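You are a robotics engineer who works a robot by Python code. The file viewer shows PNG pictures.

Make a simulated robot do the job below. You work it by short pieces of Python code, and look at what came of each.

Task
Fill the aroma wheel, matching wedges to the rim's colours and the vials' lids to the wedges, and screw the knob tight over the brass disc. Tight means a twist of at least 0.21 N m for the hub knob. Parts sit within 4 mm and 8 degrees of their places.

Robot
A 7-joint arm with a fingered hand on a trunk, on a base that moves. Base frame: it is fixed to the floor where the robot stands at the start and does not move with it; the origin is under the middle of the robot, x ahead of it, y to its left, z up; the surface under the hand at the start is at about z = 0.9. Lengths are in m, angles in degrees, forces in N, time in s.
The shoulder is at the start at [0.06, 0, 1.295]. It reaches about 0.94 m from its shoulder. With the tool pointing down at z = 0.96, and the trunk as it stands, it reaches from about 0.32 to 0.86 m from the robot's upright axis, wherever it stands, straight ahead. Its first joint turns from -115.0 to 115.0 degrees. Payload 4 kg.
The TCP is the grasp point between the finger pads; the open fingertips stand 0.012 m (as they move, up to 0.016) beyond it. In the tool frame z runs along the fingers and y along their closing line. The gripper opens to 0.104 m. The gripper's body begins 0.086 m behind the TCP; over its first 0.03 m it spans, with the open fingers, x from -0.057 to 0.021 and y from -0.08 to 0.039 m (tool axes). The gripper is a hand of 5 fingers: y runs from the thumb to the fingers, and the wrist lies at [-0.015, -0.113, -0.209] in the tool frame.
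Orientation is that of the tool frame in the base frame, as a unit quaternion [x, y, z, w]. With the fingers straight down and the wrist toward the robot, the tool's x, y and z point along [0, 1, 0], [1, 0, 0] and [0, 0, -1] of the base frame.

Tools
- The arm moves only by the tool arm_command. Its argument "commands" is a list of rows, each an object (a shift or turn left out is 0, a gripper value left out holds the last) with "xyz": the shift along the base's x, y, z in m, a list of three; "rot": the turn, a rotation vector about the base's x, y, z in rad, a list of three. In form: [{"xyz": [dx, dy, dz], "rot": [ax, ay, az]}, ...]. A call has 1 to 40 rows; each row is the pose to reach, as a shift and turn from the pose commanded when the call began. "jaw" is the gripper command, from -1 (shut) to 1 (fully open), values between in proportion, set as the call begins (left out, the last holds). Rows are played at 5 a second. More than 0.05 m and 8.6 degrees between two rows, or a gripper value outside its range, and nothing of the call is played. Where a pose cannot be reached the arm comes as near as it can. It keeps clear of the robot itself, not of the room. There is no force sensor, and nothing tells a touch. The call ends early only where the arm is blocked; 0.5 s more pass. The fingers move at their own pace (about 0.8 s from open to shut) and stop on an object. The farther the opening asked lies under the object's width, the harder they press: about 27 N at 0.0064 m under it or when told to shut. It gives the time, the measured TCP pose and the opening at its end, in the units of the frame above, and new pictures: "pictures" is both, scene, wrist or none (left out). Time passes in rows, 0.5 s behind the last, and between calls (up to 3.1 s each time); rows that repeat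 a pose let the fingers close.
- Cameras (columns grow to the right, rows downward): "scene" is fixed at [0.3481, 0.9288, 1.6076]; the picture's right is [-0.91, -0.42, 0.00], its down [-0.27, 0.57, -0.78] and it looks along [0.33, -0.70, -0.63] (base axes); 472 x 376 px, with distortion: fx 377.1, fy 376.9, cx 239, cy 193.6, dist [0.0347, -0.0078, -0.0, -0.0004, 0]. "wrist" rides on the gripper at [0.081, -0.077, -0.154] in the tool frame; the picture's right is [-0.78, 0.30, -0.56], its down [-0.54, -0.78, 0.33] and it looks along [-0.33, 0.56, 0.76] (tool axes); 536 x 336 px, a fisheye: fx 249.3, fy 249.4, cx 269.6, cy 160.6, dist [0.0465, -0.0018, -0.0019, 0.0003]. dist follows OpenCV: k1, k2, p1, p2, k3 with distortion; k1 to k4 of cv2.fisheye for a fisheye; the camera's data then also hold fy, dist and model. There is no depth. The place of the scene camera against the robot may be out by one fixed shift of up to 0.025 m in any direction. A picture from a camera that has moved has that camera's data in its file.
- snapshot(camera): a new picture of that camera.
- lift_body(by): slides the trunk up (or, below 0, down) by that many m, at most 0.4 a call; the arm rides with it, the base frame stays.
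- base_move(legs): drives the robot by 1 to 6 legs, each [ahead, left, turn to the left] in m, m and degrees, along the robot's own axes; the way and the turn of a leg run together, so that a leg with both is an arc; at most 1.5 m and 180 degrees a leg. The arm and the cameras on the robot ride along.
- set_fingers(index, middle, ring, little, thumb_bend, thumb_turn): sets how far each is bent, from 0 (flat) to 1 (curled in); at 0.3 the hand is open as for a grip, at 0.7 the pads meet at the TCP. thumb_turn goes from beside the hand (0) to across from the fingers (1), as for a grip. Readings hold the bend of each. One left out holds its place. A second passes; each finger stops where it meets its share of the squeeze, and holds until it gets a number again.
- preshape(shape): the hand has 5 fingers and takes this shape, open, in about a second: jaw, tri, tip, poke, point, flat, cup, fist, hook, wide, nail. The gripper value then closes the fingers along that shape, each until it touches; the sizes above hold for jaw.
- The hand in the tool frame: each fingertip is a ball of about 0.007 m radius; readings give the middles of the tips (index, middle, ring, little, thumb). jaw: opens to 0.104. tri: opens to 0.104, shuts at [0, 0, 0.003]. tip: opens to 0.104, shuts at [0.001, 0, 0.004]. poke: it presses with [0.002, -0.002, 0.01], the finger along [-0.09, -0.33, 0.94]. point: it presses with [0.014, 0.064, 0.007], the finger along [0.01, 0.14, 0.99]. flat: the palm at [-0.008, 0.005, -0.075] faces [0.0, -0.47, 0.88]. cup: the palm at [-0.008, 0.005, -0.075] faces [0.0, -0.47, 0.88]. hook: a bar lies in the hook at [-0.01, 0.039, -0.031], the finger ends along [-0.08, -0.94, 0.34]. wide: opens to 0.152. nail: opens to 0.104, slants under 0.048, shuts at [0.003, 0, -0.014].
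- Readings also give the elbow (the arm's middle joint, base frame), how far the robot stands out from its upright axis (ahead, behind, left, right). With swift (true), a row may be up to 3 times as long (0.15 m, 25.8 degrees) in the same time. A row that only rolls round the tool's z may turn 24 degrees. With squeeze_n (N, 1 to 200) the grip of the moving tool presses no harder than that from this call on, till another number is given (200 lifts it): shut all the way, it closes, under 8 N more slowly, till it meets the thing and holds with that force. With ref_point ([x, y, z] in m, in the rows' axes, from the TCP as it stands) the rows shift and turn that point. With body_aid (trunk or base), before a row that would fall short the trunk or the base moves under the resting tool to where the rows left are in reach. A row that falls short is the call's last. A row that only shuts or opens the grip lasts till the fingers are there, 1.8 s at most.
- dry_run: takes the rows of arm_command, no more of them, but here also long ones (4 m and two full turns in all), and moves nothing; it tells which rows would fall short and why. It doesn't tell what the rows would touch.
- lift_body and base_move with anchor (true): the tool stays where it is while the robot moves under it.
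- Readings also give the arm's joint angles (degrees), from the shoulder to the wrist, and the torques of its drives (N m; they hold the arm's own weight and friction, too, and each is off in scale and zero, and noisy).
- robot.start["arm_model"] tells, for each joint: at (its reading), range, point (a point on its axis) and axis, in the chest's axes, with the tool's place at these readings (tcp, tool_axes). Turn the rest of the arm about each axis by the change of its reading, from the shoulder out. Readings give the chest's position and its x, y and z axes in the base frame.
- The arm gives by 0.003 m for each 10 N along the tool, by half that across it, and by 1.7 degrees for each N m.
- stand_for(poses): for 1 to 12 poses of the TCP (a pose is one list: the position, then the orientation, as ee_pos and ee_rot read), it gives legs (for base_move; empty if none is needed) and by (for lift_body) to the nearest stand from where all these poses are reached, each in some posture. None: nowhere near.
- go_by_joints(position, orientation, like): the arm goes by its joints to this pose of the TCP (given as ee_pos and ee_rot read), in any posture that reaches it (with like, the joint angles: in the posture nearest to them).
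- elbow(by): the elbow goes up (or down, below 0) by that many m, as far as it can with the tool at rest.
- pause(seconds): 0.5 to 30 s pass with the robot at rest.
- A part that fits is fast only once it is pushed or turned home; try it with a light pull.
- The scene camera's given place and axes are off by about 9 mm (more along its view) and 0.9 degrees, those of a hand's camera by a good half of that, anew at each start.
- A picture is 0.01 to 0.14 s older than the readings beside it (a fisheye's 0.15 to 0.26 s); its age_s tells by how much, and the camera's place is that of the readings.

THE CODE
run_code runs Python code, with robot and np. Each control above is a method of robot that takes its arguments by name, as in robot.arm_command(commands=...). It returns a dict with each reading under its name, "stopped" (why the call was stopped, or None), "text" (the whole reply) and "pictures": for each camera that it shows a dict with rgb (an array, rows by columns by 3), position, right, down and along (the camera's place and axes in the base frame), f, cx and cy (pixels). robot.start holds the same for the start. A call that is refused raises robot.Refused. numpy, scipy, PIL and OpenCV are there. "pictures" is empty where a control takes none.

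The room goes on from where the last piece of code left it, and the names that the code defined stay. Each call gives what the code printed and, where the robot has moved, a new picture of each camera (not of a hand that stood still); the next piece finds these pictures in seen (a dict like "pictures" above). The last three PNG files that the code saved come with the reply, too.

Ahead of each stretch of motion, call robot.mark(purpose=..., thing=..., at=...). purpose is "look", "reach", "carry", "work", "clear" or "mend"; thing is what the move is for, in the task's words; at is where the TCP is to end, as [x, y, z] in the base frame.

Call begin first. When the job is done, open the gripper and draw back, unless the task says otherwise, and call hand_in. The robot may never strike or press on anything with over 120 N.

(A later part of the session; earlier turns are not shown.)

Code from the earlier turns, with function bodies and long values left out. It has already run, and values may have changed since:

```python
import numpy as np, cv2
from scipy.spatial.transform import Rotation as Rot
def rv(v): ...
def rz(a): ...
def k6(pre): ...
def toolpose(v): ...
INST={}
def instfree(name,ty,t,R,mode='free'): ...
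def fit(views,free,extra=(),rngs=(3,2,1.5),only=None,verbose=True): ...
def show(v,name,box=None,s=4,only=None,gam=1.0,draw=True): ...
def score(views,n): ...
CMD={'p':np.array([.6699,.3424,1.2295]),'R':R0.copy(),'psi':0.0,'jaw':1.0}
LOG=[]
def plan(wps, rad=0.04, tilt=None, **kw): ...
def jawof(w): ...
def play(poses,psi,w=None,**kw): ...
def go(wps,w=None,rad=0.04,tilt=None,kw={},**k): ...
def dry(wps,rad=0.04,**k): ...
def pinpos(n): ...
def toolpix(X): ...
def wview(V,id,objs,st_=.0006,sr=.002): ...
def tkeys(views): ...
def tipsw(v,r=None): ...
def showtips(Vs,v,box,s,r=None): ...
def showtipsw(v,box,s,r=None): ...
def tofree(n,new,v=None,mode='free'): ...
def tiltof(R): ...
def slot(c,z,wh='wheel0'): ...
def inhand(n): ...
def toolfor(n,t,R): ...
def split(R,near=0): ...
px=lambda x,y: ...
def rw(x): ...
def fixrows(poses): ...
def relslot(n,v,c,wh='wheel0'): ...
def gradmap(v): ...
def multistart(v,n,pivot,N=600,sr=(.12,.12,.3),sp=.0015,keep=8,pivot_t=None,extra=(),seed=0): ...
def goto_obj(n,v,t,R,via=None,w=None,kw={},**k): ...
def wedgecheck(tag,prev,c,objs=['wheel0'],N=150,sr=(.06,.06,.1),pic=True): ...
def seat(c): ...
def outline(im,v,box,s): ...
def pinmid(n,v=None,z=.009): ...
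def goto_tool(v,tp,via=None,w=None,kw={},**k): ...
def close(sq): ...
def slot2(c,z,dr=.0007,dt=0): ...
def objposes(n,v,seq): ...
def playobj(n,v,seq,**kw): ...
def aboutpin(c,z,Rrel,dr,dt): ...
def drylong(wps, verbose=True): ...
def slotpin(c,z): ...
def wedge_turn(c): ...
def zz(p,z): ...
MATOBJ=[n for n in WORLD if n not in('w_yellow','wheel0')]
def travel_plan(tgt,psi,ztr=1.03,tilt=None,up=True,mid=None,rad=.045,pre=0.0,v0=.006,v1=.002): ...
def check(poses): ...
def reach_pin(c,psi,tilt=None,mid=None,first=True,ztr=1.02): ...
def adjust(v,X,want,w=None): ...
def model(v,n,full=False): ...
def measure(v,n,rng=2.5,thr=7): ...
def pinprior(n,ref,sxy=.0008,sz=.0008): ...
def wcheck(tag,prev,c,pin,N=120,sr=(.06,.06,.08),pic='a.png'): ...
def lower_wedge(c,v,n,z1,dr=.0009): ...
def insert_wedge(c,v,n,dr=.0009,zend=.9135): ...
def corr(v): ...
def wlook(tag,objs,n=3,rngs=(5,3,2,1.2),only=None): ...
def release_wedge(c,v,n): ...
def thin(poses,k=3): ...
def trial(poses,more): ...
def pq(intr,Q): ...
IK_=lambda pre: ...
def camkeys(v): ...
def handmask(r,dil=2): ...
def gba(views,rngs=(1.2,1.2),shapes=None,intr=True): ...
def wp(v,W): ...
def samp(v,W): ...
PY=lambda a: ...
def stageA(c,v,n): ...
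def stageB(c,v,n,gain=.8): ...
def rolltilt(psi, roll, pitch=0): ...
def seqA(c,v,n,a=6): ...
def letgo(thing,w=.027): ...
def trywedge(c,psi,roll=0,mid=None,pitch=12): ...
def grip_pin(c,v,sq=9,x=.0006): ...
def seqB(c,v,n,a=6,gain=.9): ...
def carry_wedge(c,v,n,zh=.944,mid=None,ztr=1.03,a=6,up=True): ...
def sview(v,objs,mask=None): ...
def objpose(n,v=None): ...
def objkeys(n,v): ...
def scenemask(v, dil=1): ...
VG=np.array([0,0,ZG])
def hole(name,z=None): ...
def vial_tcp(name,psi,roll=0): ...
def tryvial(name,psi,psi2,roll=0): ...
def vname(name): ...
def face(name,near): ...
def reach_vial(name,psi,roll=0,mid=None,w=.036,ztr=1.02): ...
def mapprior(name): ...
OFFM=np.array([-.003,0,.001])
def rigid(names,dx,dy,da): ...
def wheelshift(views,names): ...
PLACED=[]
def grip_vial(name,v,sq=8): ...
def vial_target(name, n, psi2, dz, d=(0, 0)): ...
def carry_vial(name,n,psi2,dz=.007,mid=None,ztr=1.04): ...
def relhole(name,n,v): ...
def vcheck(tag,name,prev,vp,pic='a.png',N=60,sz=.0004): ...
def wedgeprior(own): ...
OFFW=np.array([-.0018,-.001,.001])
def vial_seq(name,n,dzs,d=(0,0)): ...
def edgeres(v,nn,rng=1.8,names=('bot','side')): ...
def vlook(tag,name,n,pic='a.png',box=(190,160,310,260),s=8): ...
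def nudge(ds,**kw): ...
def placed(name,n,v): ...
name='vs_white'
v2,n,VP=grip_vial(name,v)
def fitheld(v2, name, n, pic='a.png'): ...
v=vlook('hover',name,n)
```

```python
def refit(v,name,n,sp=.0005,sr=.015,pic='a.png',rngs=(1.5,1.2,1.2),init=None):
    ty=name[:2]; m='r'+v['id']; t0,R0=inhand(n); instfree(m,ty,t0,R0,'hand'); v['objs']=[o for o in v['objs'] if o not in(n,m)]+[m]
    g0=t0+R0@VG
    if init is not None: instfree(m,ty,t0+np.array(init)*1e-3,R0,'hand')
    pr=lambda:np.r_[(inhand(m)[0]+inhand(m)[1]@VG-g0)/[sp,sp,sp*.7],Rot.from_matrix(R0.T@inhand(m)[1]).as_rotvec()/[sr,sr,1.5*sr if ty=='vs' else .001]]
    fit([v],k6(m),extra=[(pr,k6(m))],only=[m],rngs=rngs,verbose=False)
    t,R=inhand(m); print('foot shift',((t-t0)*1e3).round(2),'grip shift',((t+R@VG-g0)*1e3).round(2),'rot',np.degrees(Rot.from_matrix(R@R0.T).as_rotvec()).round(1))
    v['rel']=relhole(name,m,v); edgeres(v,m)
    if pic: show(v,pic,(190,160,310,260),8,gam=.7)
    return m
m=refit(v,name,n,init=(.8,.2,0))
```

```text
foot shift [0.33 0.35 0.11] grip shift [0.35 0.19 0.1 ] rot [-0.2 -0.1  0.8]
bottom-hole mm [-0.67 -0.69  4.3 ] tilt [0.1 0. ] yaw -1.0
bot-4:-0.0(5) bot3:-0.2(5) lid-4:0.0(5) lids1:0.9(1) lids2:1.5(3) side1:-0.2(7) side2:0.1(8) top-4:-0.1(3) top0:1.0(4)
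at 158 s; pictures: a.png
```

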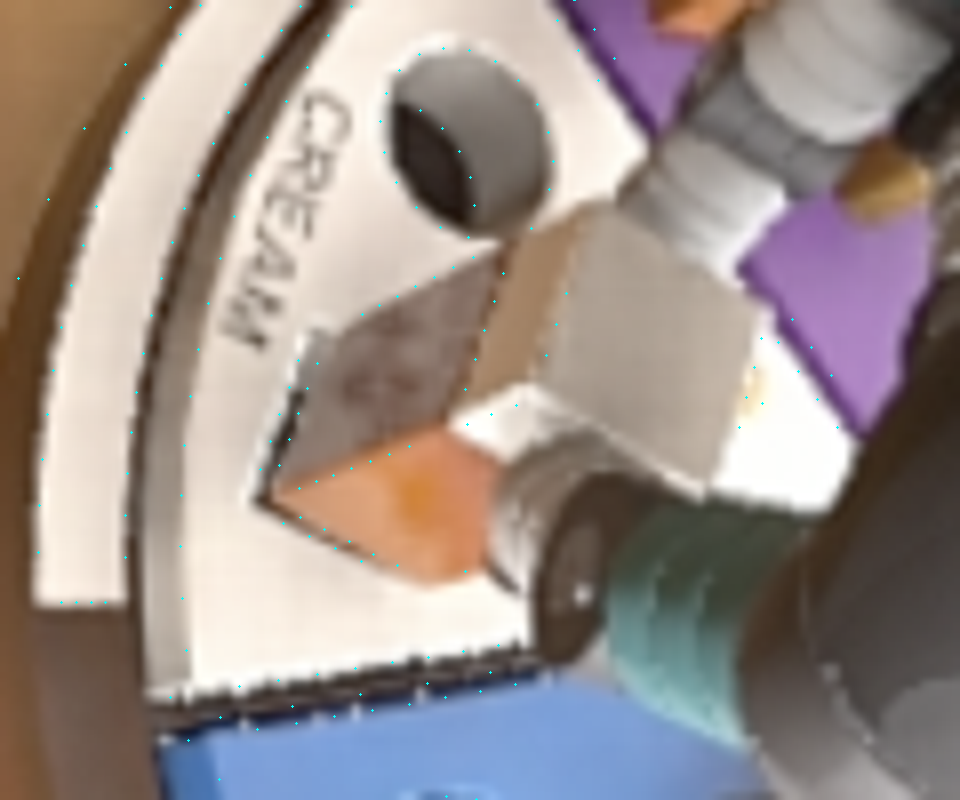

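```python
n=m
playobj(n,v,vial_seq(name,n,[.002,.0005,-.002,-.003]))
v=vlook('enter',name,n)
```

```text
t 159.5 rows 4 cmd [ 0.7517 -0.0746  0.9804] psi 64.4 err mm [-1.5 -0.6  1.3] deg [ 0.07  0.18 -0.31] w 0.0214 stopped None
fit n 456 med px 0.188
bottom-hole mm [ 0.19  0.54 -2.1 ] tilt [0.1 0.1] yaw -0.0
tool-cmd [-2.  -1.6  1.3] tips [0.0005, 0.017, 0.0036] [0.0002, -0.0148, 0.0015]
lid-4:0.1(5) lids1:0.1(1) lids2:1.6(3) side1:-0.2(7) side2:0.2(8) top-4:0.3(3) top0:-0.3(4)
at 159 s; pictures: scene, wrist, a.png
```

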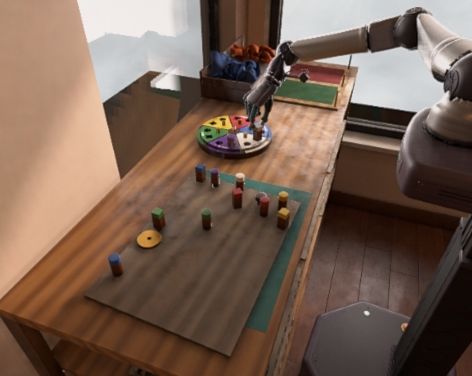

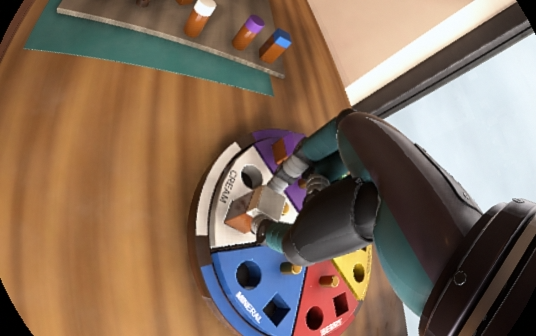

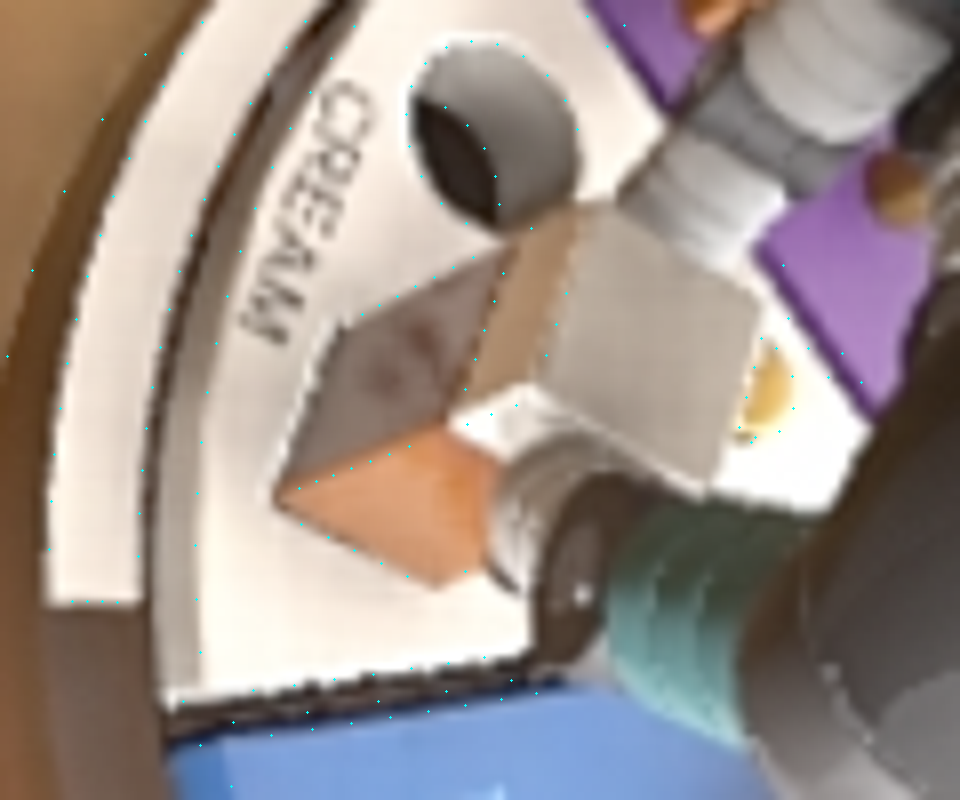

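```python
playobj(n,v,vial_seq(name,n,[-.007,-.014,-.0192,-.0205]))
v=vlook('down',name,n)
for ps,ps2 in((3.1,35.8),(93.1,35.8)): print(tryvial('vs_green',ps,ps2))
```

```text
t 160.5 rows 4 cmd [ 0.7514 -0.0751  0.962 ] psi 64.4 err mm [-1.3 -1.7  2. ] deg [-0.1   0.08  0.26] w 0.0195 stopped None
fit n 401 med px 0.193
bottom-hole mm [ -0.78   0.24 -19.69] tilt [-0.2 -0.1] yaw 0.5
tool-cmd [-2.8 -1.3  2.1] tips [0.0005, 0.017, 0.0036] [-0.0002, -0.0147, 0.0024]
lid-4:0.4(5) lids1:-0.4(1) lids2:1.2(3) side1:-0.4(4) side2:0.1(4) top-4:0.2(3) top0:-0.6(5)
vs_green 3.1 35.8 0 17 14 every row is in reach
True
vs_green 93.1 35.8 0 17 15 every row is in reach
True
at 161 s; pictures: scene, wrist, a.png
```

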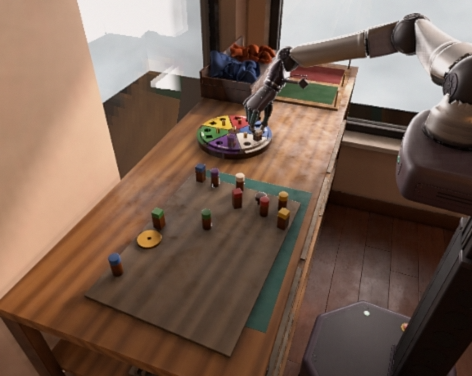

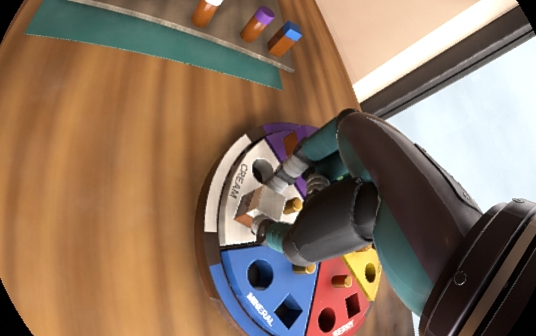

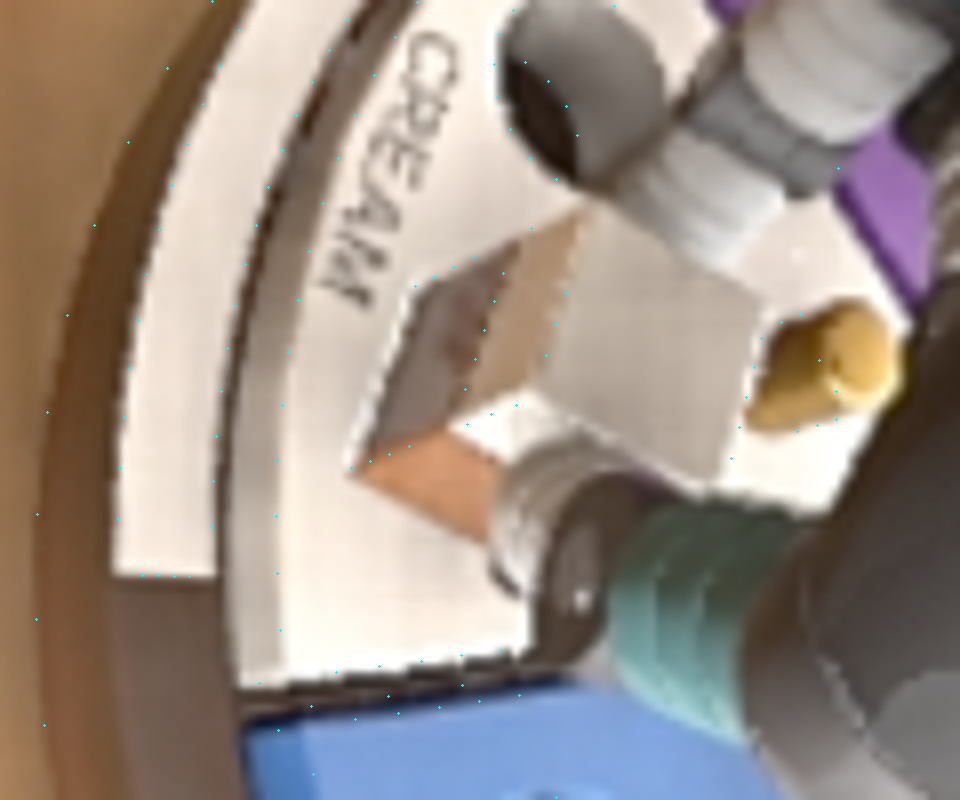

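```python
placed(name,n,v)
letgo(vname(name),w=.033)
name='vs_green'
v=reach_vial(name,93.1)
show(v,'a.png',(150,110,350,290),5,gam=.7)
for L in LOG[-22:]:
    f=np.array(L['r']['fingertips']); print(round(L['r']['time'],1),L['r']['gripper_width'],f[0],f[4],round((f[0,1]+f[4,1])/2*1e3,2))
```

```text
t 162.0 rows 1 cmd [ 0.7514 -0.0751  0.962 ] psi 64.4 err mm [-1.7 -2.8  0.6] deg [-0.34  0.02  0.23] w 0.0345 stopped None
t 166.7 rows 17 cmd [0.825  0.3955 0.9632] psi 93.1 err mm [-2.6 -1.4  0.1] deg [ 0.   -0.11  0.03] w 0.0359 stopped None
[5.9, 93.9, 72.3, 44.3, -44.0, 57.2, -70.6]
fit n 267 med px 0.335
off [-0.0022 -0.0018  0.0003] vial in tool [0.0013 0.0008 0.0068] yaw 2.219492234140702
123.9 0.0091 [0.0022 0.0091 0.0034] [ 0.0007 -0.0131  0.0021] -2.0
125.0 0.0091 [0.0022 0.0091 0.0034] [ 0.0007 -0.0131  0.0021] -2.0
126.7 0.0084 [0.0032 0.0046 0.0018] [ 0.0028 -0.0073  0.0007] -1.35
127.7 0.0301 [0.0001 0.0231 0.0041] [ 0.0005 -0.0247  0.0034] -0.8
132.8 0.0334 [0.0003 0.0252 0.0036] [ 0.0003 -0.0265  0.003 ] -0.65
133.5 0.0334 [0.0003 0.0252 0.0036] [ 0.0003 -0.0265  0.003 ] -0.65
135.2 0.017 [0.0004 0.0144 0.0042] [ 0.0002 -0.0178  0.0027] -1.7
139.7 0.017 [0.0004 0.0144 0.0042] [ 0.0002 -0.0178  0.0027] -1.7
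140.5 0.017 [0.0004 0.0144 0.0042] [ 0.0002 -0.0178  0.0027] -1.7
141.2 0.017 [0.0004 0.0144 0.0042] [ 0.0002 -0.0178  0.0027] -1.7
142.1 0.017 [0.0004 0.0144 0.0042] [ 0.0002 -0.0178  0.0027] -1.7
143.1 0.017 [0.0004 0.0144 0.0042] [ 0.0002 -0.0178  0.0027] -1.7
144.3 0.017 [0.0004 0.0144 0.0042] [ 0.0002 -0.0178  0.0027] -1.7
146.0 0.0327 [-0.0003  0.0242  0.0035] [ 0.     -0.0252  0.0032] -0.5
150.8 0.038 [0.0004 0.0249 0.0039] [ 0.0001 -0.026   0.0033] -0.55
151.6 0.038 [0.0004 0.0249 0.0039] [ 0.0001 -0.026   0.0033] -0.55
153.4 0.0212 [0.0011 0.0172 0.0041] [-0.0004 -0.0145  0.0018] 1.35
158.4 0.0214 [0.0005 0.017  0.0036] [ 0.0002 -0.0148  0.0015] 1.1
159.5 0.0214 [0.0005 0.017  0.0036] [ 0.0002 -0.0148  0.0015] 1.1
160.5 0.0195 [0.0005 0.017  0.0036] [-0.0002 -0.0147  0.0024] 1.15
162.0 0.0345 [0.     0.0245 0.0041] [ 0.0004 -0.0239  0.0029] 0.3
166.7 0.0359 [0.     0.0252 0.0042] [ 0.0001 -0.0258  0.0033] -0.3
at 167 s; pictures: scene, wrist, a.png
```

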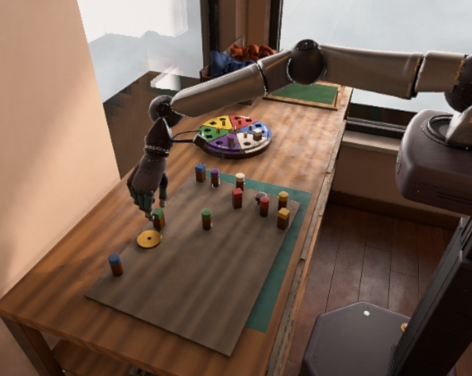

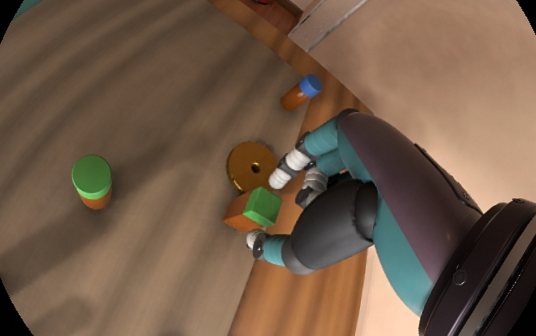

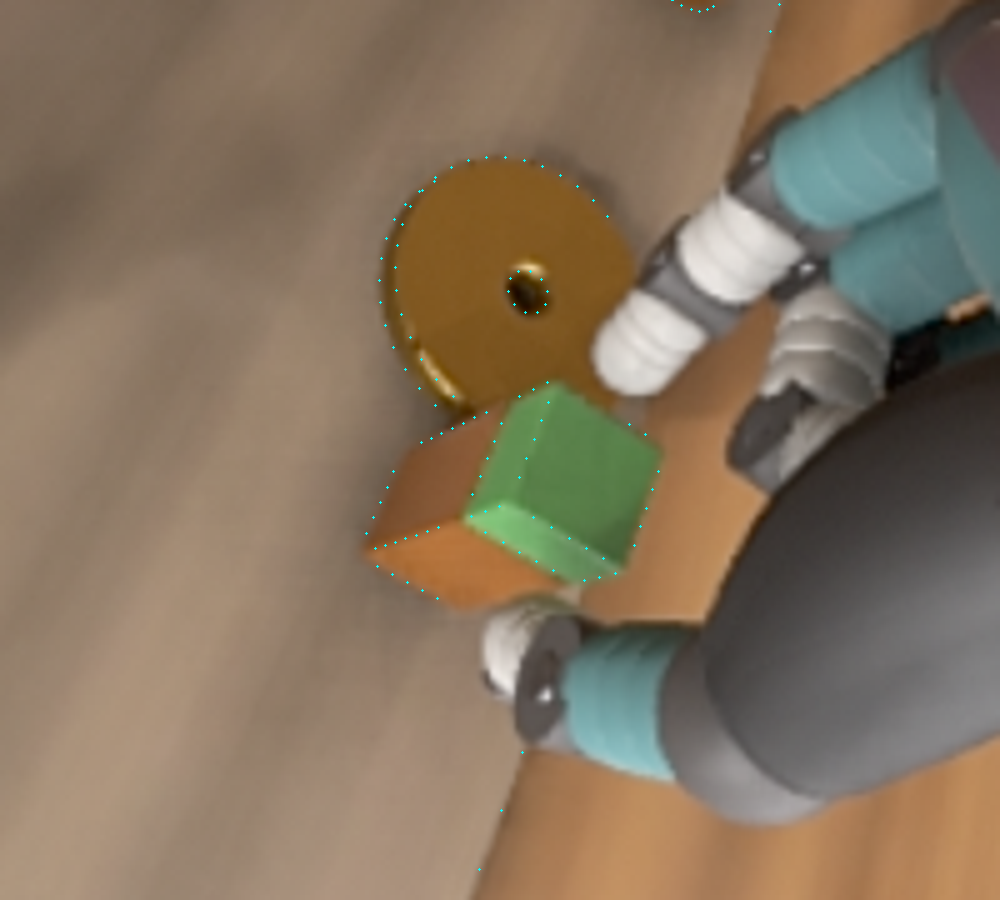

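```python
def grip_vial(name,v,sq=8):
    adjust(v,objpose(name)[0]+VG,[.0003,-.0004,.0035]); close(sq)
    MATOBJ.remove(name); v2=wlook('grip '+name,list(MATOBJ)); n='h'+v2['id']; instfree(n,name[:2],np.zeros(3),np.eye(3),'hand')
    print('off',(corr(v2)[0]*1e3).round(1)); fitheld(v2,name,n); return v2,n
v2,n=grip_vial(name,v)
```

```text
t 167.4 rows 2 cmd [0.8239 0.3967 0.9599] psi 93.1 err mm [-2.8 -2.   0.1] deg [ 0.   -0.11  0.03] w 0.0359 stopped None
t 169.0 rows 1 cmd [0.8239 0.3967 0.9599] psi 93.1 err mm [-2.9 -1.6  0.9] deg [ 0.   -0.11  0.03] w 0.0199 stopped None
[0.0019, 0.0172, 0.0039] [0.0004, -0.015, 0.0028]
fit n 209 med px 0.253
off [-2.5 -1.3  0.3]
scores [np.float64(18.4), np.float64(18.4), np.float64(18.4)]
grip pt [0.1696 1.6361 3.266 ] foot moved [0.1 1.  0.2] tilt [-1.9 -0.3] turn 1.0
bot-4:0.3(5) bot3:-0.1(5) lid-4:0.1(5) lids1:-0.0(1) lids2:0.6(3) side1:0.6(7) side2:0.0(7) top-4:1.1(2) top-1:-0.0(1) top0:0.2(5)
at 169 s; pictures: scene, wrist, a.png
```

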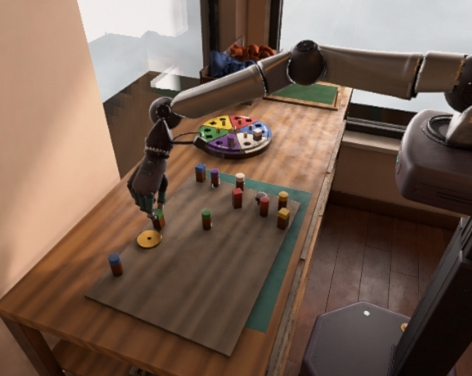

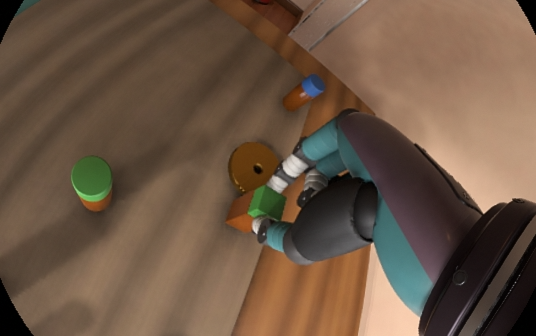

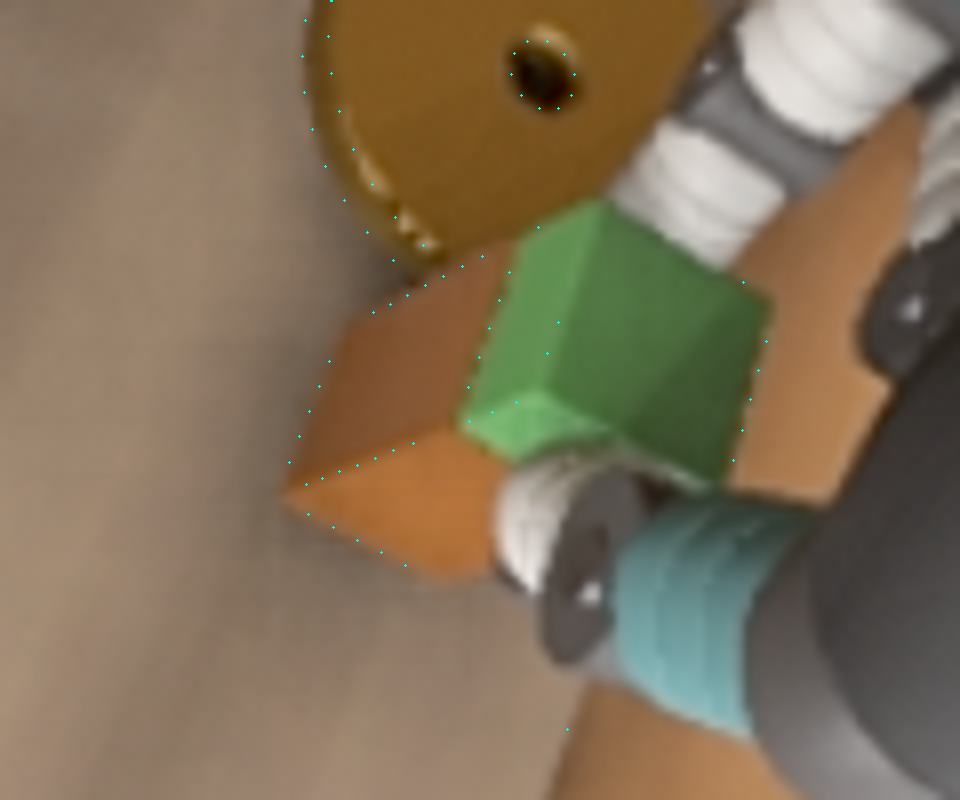

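```python
OFFW=np.array([-.0023,-.0018,.0008])
carry_vial(name,n,35.8,dz=.005)
v=vlook('hover',name,n,pic=None); m=refit(v,name,n)
```

```text
t 173.2 rows 15 cmd [ 0.9024 -0.019   0.9876] psi 35.7 err mm [-1.5 -2.9  1.3] deg [-0.38  0.23  0.02] w 0.0201 stopped None
[43.7, 87.3, 64.6, 52.2, -42.6, 41.1, -47.6]
fit n 499 med px 0.216
bottom-hole mm [-0.56 -1.31  5.71] tilt [-0.3  0.2] yaw -0.0
tool-cmd [-2.7 -2.9  1.5] tips [0.0003, 0.0171, 0.0039] [0.0011, -0.0153, 0.0039]
bot-4:-0.5(5) bot3:0.1(5) lid-4:0.3(5) lids1:-0.5(2) lids2:-0.3(2) side1:-0.0(7) side2:0.6(7) top-4:1.2(3) top0:0.9(5) top3:0.2(1)
foot shift [ 0.24  0.08 -0.13] grip shift [-0.35 -0.01 -0.13] rot [-0.1  0.7  0.7]
bottom-hole mm [-0.63 -1.08  5.84] tilt [0.4 0.5] yaw -0.7
bot-4:-0.3(3) bot-3:-0.3(2) bot3:-0.0(5) lid-4:-0.1(5) lids1:-0.2(1) lids2:-0.4(2) side1:0.0(7) side2:0.4(7) top-4:0.5(3) top0:-0.1(5) top3:-0.0(1)
at 173 s; pictures: scene, wrist, a.png
```

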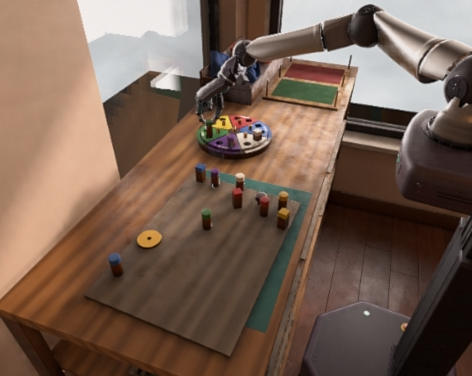

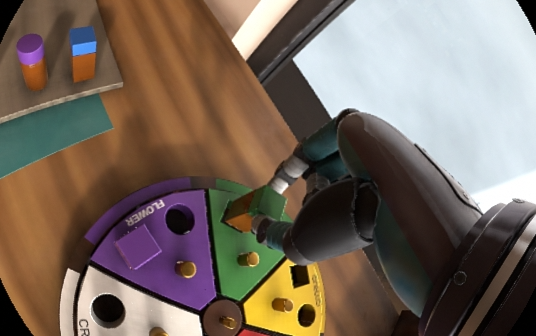

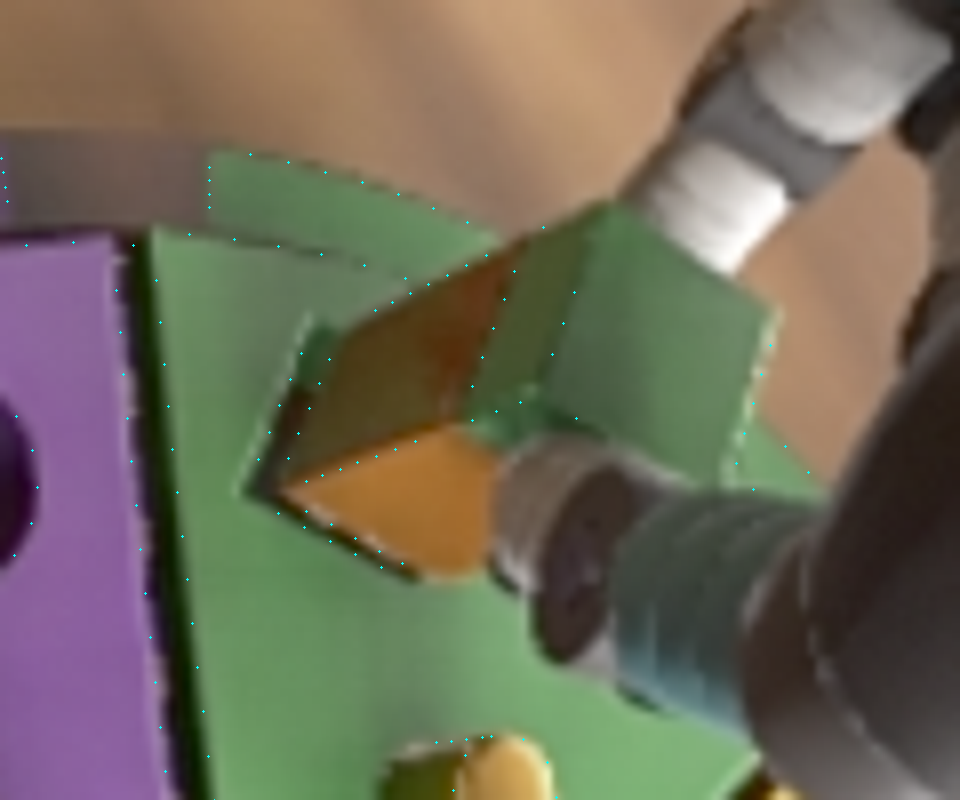

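```python
def insert(name,n,v):
    playobj(n,v,vial_seq(name,n,[.002,.0005,-.002,-.003]))
    v1=vlook('enter',name,n)
    if v1['rel']['e'][2]>-.0018: print('NOT CLEARLY IN'); return v1,False
    return v1,True
def down(name,n,v):
    playobj(n,v,vial_seq(name,n,[-.008,-.015,-.0192,-.0203])); return vlook('down',name,n,pic='b.png')
n=m
v,ok=insert(name,n,v)
```

```text
t 174.3 rows 4 cmd [ 0.9025 -0.0177  0.9787] psi 36.5 err mm [-2.8 -1.3  0.2] deg [-0.24  0.09 -0.11] w 0.0201 stopped None
fit n 473 med px 0.189
bottom-hole mm [-0.12  1.78 -3.2 ] tilt [ 0.1 -0.1] yaw -0.2
tool-cmd [-2.9 -1.2  1.3] tips [0.0003, 0.0171, 0.0039] [0.0011, -0.0153, 0.0039]
lid-4:-0.2(5) lids1:-0.3(1) lids2:-0.2(3) side1:-0.9(7) side2:-0.4(7) top-4:-0.0(3) top0:-0.1(5) top3:-0.2(1)
at 174 s; pictures: scene, wrist, a.png
```

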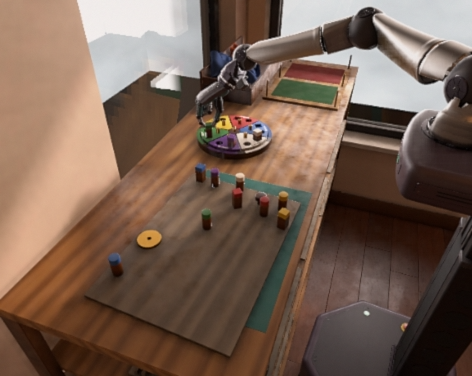

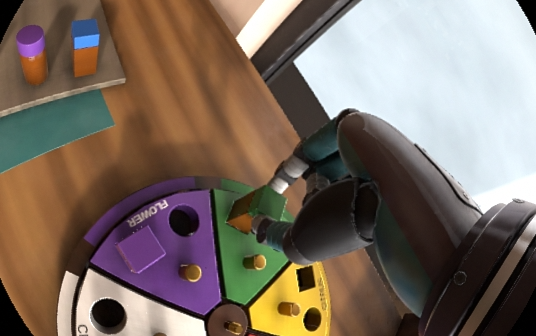

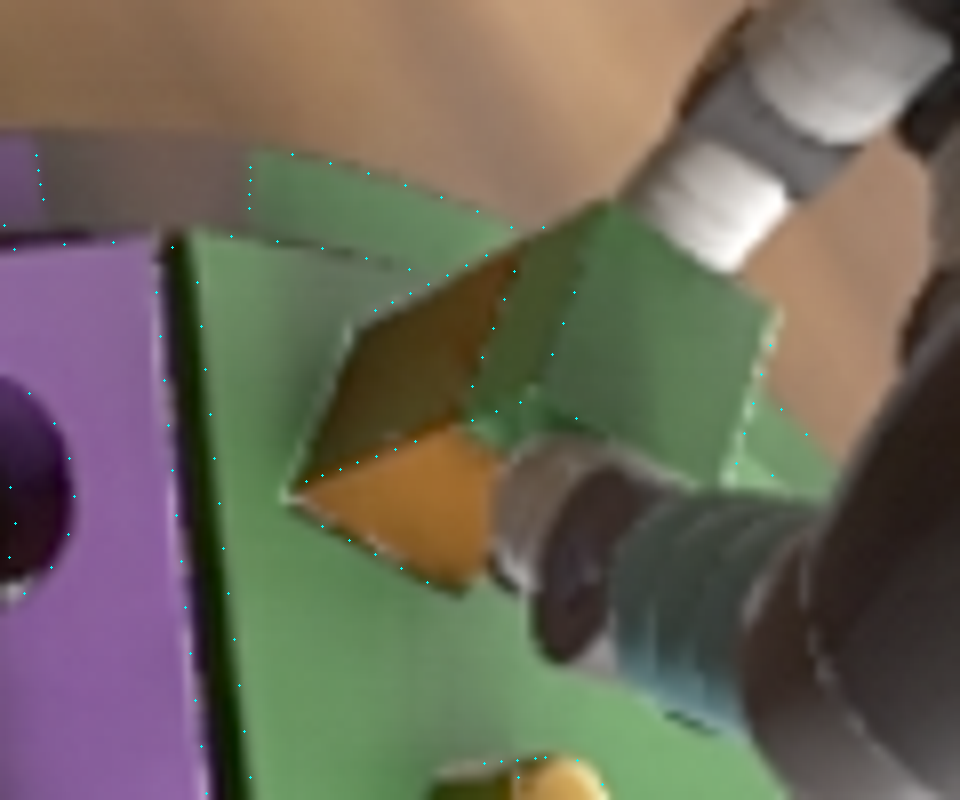

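```python
WM=np.array([-.0024,-.0019,.0009])
def blend(v,f=.5):
    # a view whose true-cmd offset is blended with the mean offset over the wheel (the arm lands at random within 1 mm)
    v=dict(v); off=corr(v)[0]; p,R=v['cmd']; v['cmd']=(p+(off-(f*off+(1-f)*WM))*[1,1,0],R); return v
def insert(name,n,v):
    playobj(n,blend(v),vial_seq(name,n,[.002,.0005,-.002,-.003]))
    v1=vlook('enter',name,n)
    if v1['rel']['e'][2]>-.0018: print('NOT CLEARLY IN'); return v1,False
    return v1,True
def down(name,n,v):
    playobj(n,blend(v),vial_seq(name,n,[-.008,-.015,-.0192,-.0203])); return vlook('down',name,n,pic='b.png')
v=down(name,n,v)
for ps,ps2 in((42.3,5.8),(-47.7,5.8),(42.3,95.8)): print(tryvial('vs_red',ps,ps2))
```

```text
t 175.4 rows 4 cmd [ 0.9025 -0.019   0.9616] psi 36.7 err mm [-2.2 -0.8  1.1] deg [-0.02 -0.06  0.09] w 0.0199 stopped None
fit n 445 med px 0.188
bottom-hole mm [  0.5    0.96 -20.05] tilt [ 0.2 -0.1] yaw 0.3
tool-cmd [-2.3 -0.8  1.6] tips [0.0002, 0.0167, 0.0033] [0.0011, -0.0153, 0.0039]
lid-4:0.0(5) lids1:-0.3(1) lids2:-0.3(3) side1:-0.1(4) side2:0.5(4) top-4:0.5(3) top0:1.1(5) top3:-0.0(1)
vs_red 42.3 5.8 0 14 12 every row is in reach
True
vs_red -47.7 5.8 0 16 14 every row is in reach
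True
vs_red 42.3 95.8 0 14 13 would fall short: row 11, 12, 13 (row 11: joint 4 at its end (1 is at the shoulder); short by 0.08 m and 9.0 degrees; no clear posture reaches the last pose from here; it does with the base 0.2 m ahea
False
at 175 s; pictures: scene, wrist, b.png
```

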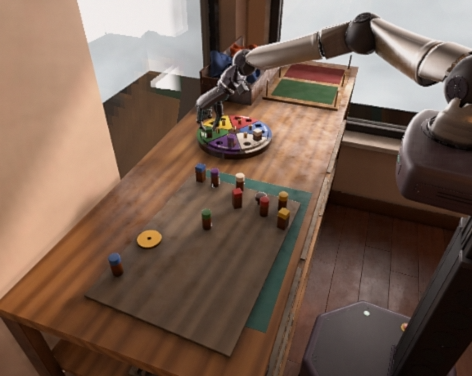

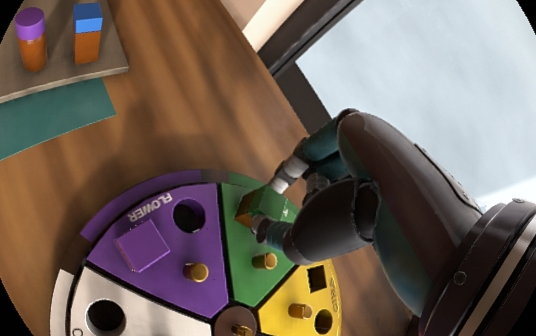

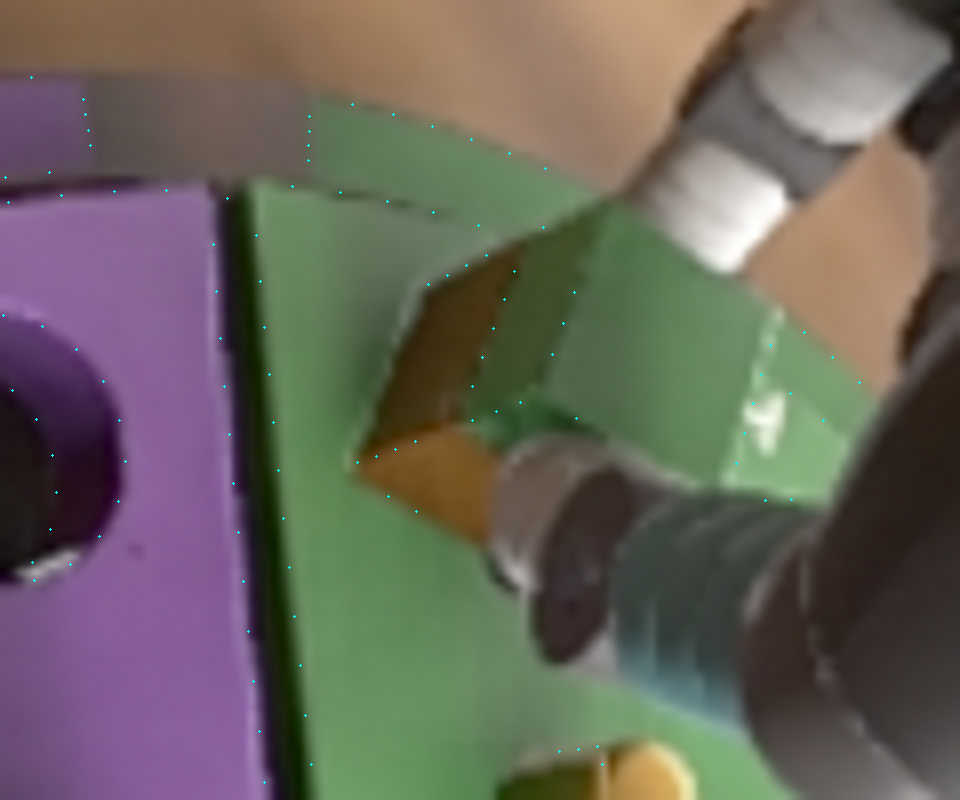

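```python
def grip_vial(name,v,sq=8):
    adjust(v,objpose(name)[0]+VG,[.0003,.0004,.0035]); close(sq)
    MATOBJ.remove(name); v2=wlook('grip '+name,list(MATOBJ)); n='h'+v2['id']; instfree(n,name[:2],np.zeros(3),np.eye(3),'hand')
    print('off',(corr(v2)[0]*1e3).round(1)); fitheld(v2,name,n); return v2,n
OFFM=np.array([-.0023,-.0013,.0008])
placed(name,n,v)
letgo(vname(name),w=.033)
name='vs_red'
v=reach_vial(name,42.3)
show(v,'a.png',(150,110,350,290),5,gam=.7)
```

```text
t 176.9 rows 1 cmd [ 0.9025 -0.019   0.9616] psi 36.7 err mm [-1.1 -1.8  0.7] deg [-0.07  0.09  0.09] w 0.0357 stopped None
t 180.7 rows 14 cmd [0.6809 0.2384 0.9634] psi 42.3 err mm [-1.6 -0.7  1.1] deg [-0.3  -0.12  0.01] w 0.0372 stopped None
[11.4, 53.7, 20.5, 111.0, -40.9, -13.4, -3.2]
fit n 468 med px 0.296
off [-0.0023 -0.      0.0015] vial in tool [-0.0005 -0.0019  0.0082] yaw 42.77270004568238
at 181 s; pictures: scene, wrist, a.png
```

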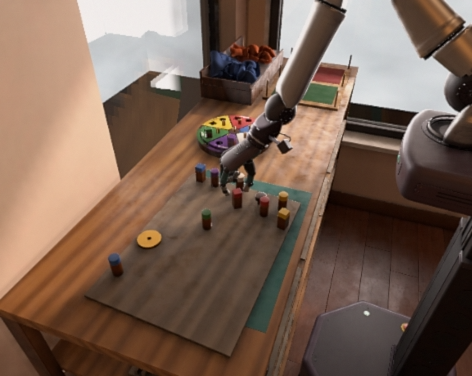

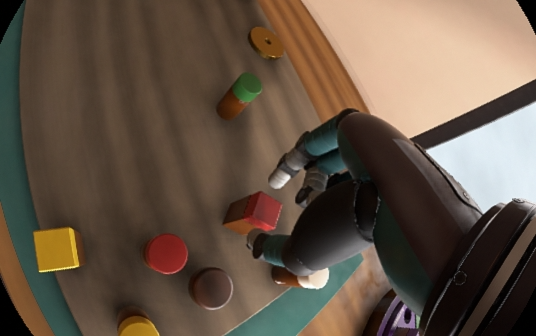

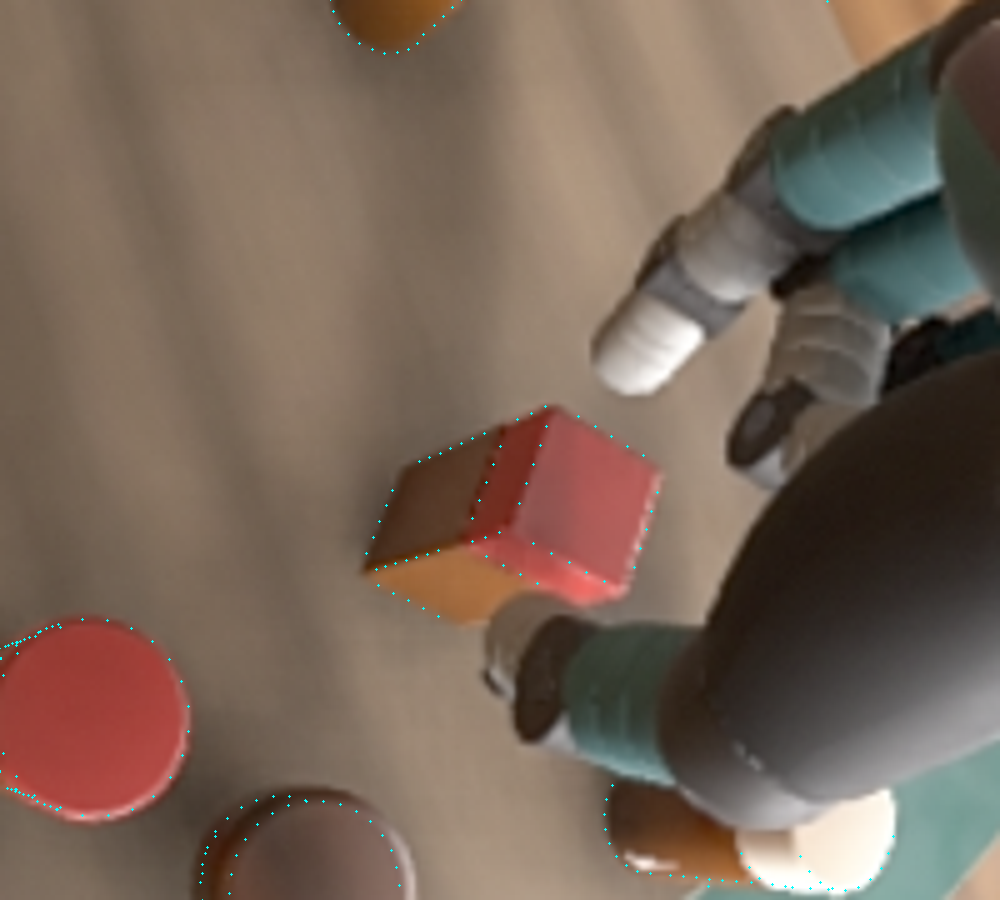

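```python
KV=[v]
v2,n=grip_vial(name,v); KV.append(v2)
```

```text
t 181.4 rows 2 cmd [0.6798 0.2363 0.9587] psi 42.3 err mm [-0.9 -1.2  2. ] deg [-0.3  -0.12  0.01] w 0.0372 stopped None
t 183.2 rows 1 cmd [0.6798 0.2363 0.9587] psi 42.3 err mm [-1.1 -1.2  1.8] deg [-0.3  -0.12  0.01] w 0.0177 stopped None
[-0.0001, 0.0142, 0.0034] [-0.0007, -0.0168, 0.0035]
fit n 415 med px 0.361
off [-2.3 -1.1  1.6]
scores [np.float64(19.0), np.float64(19.0), np.float64(19.0)]
grip pt [ 1.3636 -0.556   3.399 ] foot moved [-0.8 -0.3  0.3] tilt [ 0.8 -0.8] turn 1.4
bot-4:0.1(5) bot3:-0.1(5) lid-4:-0.1(5) lid3:0.9(1) lids1:0.7(2) lids2:0.9(3) side1:0.4(7) side2:-0.0(7) top-4:0.0(4) top0:-0.1(4)
at 183 s; pictures: scene, wrist, a.png
```

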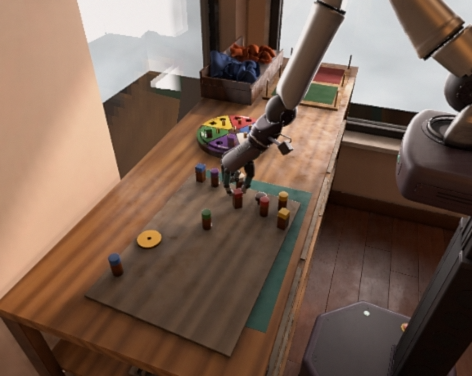

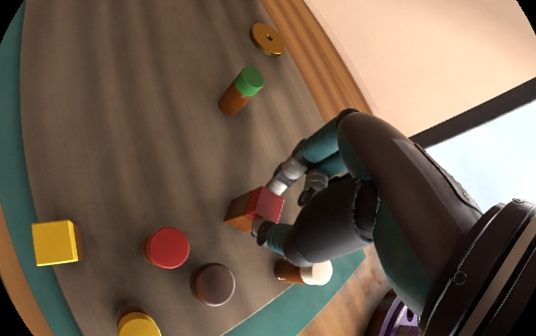

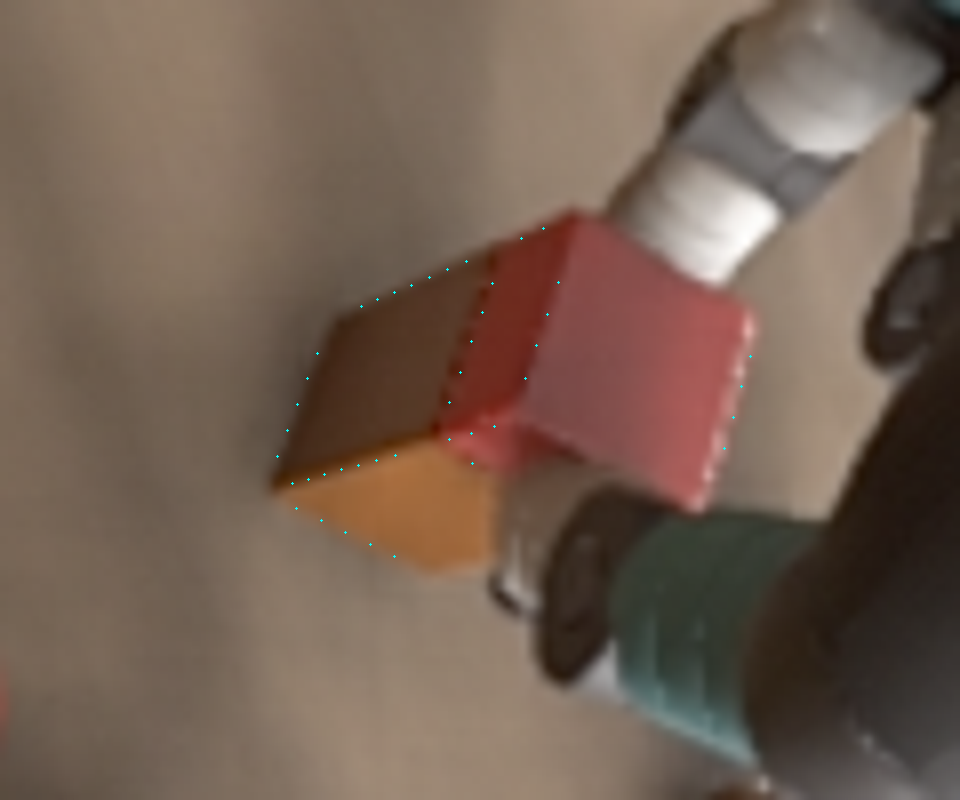

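```python
def obst(skip=()):
    O=[]
    for o in MATOBJ+PLACED:
        if o in skip: continue
        ty=INST[o]['ty']
        if ty in('vs','vr'): t,_=objpose(o); O.append((o,t[:2],t[2]+.0535,.0152 if ty=='vs' else .0114))
        elif ty=='knob': t,_=objpose(o); O.append((o,t[:2],t[2]+.03,.016))
    return O
def handpts(w,held=None):
    # balls (tool frame) that stand for the two pinching fingers and a held vial
    h=w/2+.007; B=[]
    for s,dy in((1,(0,.007,.014,.02)),(-1,(0,.009,.018,.024))):
        for z,d,r in zip((.004,-.008,-.022,-.04),dy,(.0075,.009,.0105,.012)): B.append((np.array([0,s*(h+d),z]),r))
    if held is not None:
        t,R=inhand(held)
        for z in(.012,.025,.04): B.append((t+R@[0,0,z],.0152 if INST[held]['ty']=='vs' else .012))
    return B
def clearance(poses,w,held=None,skip=()):
    P=[(CMD['p'],CMD['R'])]+list(poses); B=handpts(w,held); best=(1,None)
    for (p0,R0),(p1,R1) in zip(P[:-1],P[1:]):
        d=Rot.from_matrix(R1@R0.T).as_rotvec()
        for f in np.linspace(0,1,6):
            p=p0+(p1-p0)*f+WM; R=rv(d*f)@R0
            for b,r in B:
                q=p+R@b
                for o,c,zt,ro in obst(skip):
                    dh=np.linalg.norm(q[:2]-c)-ro; dz=q[2]-zt; dd=(np.hypot(max(dh,0),max(dz,0)) if max(dh,dz)>0 else max(dh,dz))-r
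                    if dd<best[0]: best=(dd,o,p.round(3))
    print('clearance %.1f mm'%(best[0]*1e3),best[1:]); return best[0]
def carry_vial(name,n,psi2,dz=.005,mid=None,ztr=1.04,rad=.04):
    tt,Rt=toolfor(n,*vial_target(name,n,psi2,dz)); psi,tl=split(Rt,psi2)
    poses=travel_plan(tt-OFFW,psi,ztr,tl,mid=mid,v0=.01,rad=rad); assert check(poses); assert clearance(poses,.021,n)>.003
    robot.mark(purpose='carry',thing=vname(name),at=(tt-[0,0,dz+.0196]).tolist())
    r=play(poses,psi);print(r['joint angles'])
carry_vial(name,n,5.8)
v=vlook('hover',name,n,pic=None); m=refit(v,name,n)
```

```text
clearance 20.3 mm ('p_vs_purple', array([ 0.793, -0.011,  1.041]))
t 187.7 rows 16 cmd [ 0.8752 -0.177   0.9878] psi 4.0 err mm [-1.6 -0.2 -0.2] deg [-0.02  0.35 -0.07] w 0.0177 stopped None
[49.7, 80.4, 49.3, 53.0, -42.1, 31.2, -21.3]
fit n 941 med px 0.208
bottom-hole mm [0.39 1.33 3.95] tilt [-0.   0.2] yaw -0.0
tool-cmd [-1.8 -0.4 -0.3] tips [-0.0001, 0.0142, 0.0034] [-0.0001, -0.0166, 0.0031]
bot-4:-1.1(5) bot3:0.0(5) lid-4:-1.0(5) lids1:0.6(2) lids2:0.5(3) side1:-0.1(7) side2:-0.0(7) top-4:0.7(4) top0:-0.3(4)
foot shift [ 0.11  0.04 -0.09] grip shift [-0.2   0.1  -0.09] rot [0.1 0.4 0.3]
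bottom-hole mm [0.42 1.44 4.03] tilt [0.3 0.3] yaw -0.4
bot-4:-1.0(5) bot3:-0.0(5) lid-4:0.2(4) lid3:-0.5(1) lids1:0.3(2) lids2:0.5(3) side1:-0.1(7) side2:-0.2(7) top-4:0.3(3) top0:-0.0(4)
at 188 s; pictures: scene, wrist, a.png
```

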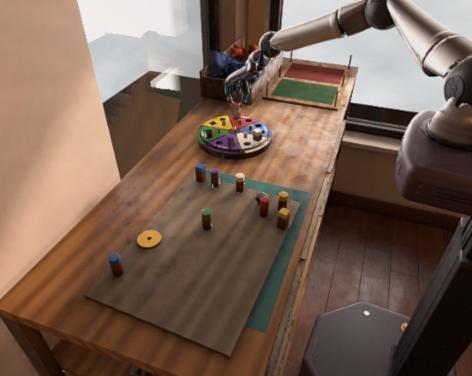

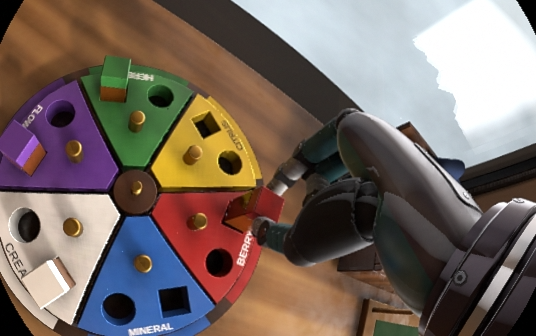

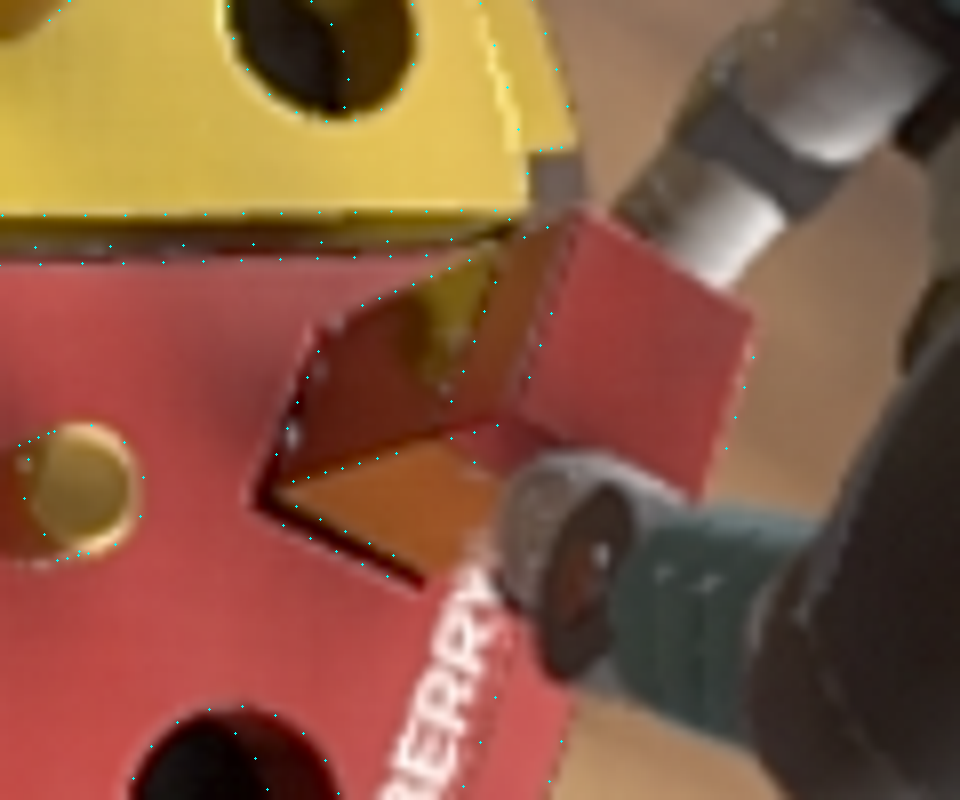

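```python
n=m
v,ok=insert(name,n,v)
```

```text
t 188.8 rows 4 cmd [ 0.8748 -0.1774  0.9808] psi 4.4 err mm [-1.1 -1.1  0.5] deg [-0.06  0.19  0.06] w 0.0177 stopped None
fit n 916 med px 0.217
bottom-hole mm [-0.06  0.41 -1.31] tilt [-0.1  0.1] yaw 0.2
tool-cmd [-2.1 -0.7  1.4] tips [-0.0001, 0.0142, 0.0034] [-0.0001, -0.0166, 0.0031]
lid-4:0.1(5) lid3:-0.8(1) lids1:0.9(2) lids2:0.5(3) side1:0.1(7) side2:-0.3(7) top-4:0.2(3) top0:-0.0(4)
NOT CLEARLY IN
at 189 s; pictures: scene, wrist, a.png
```

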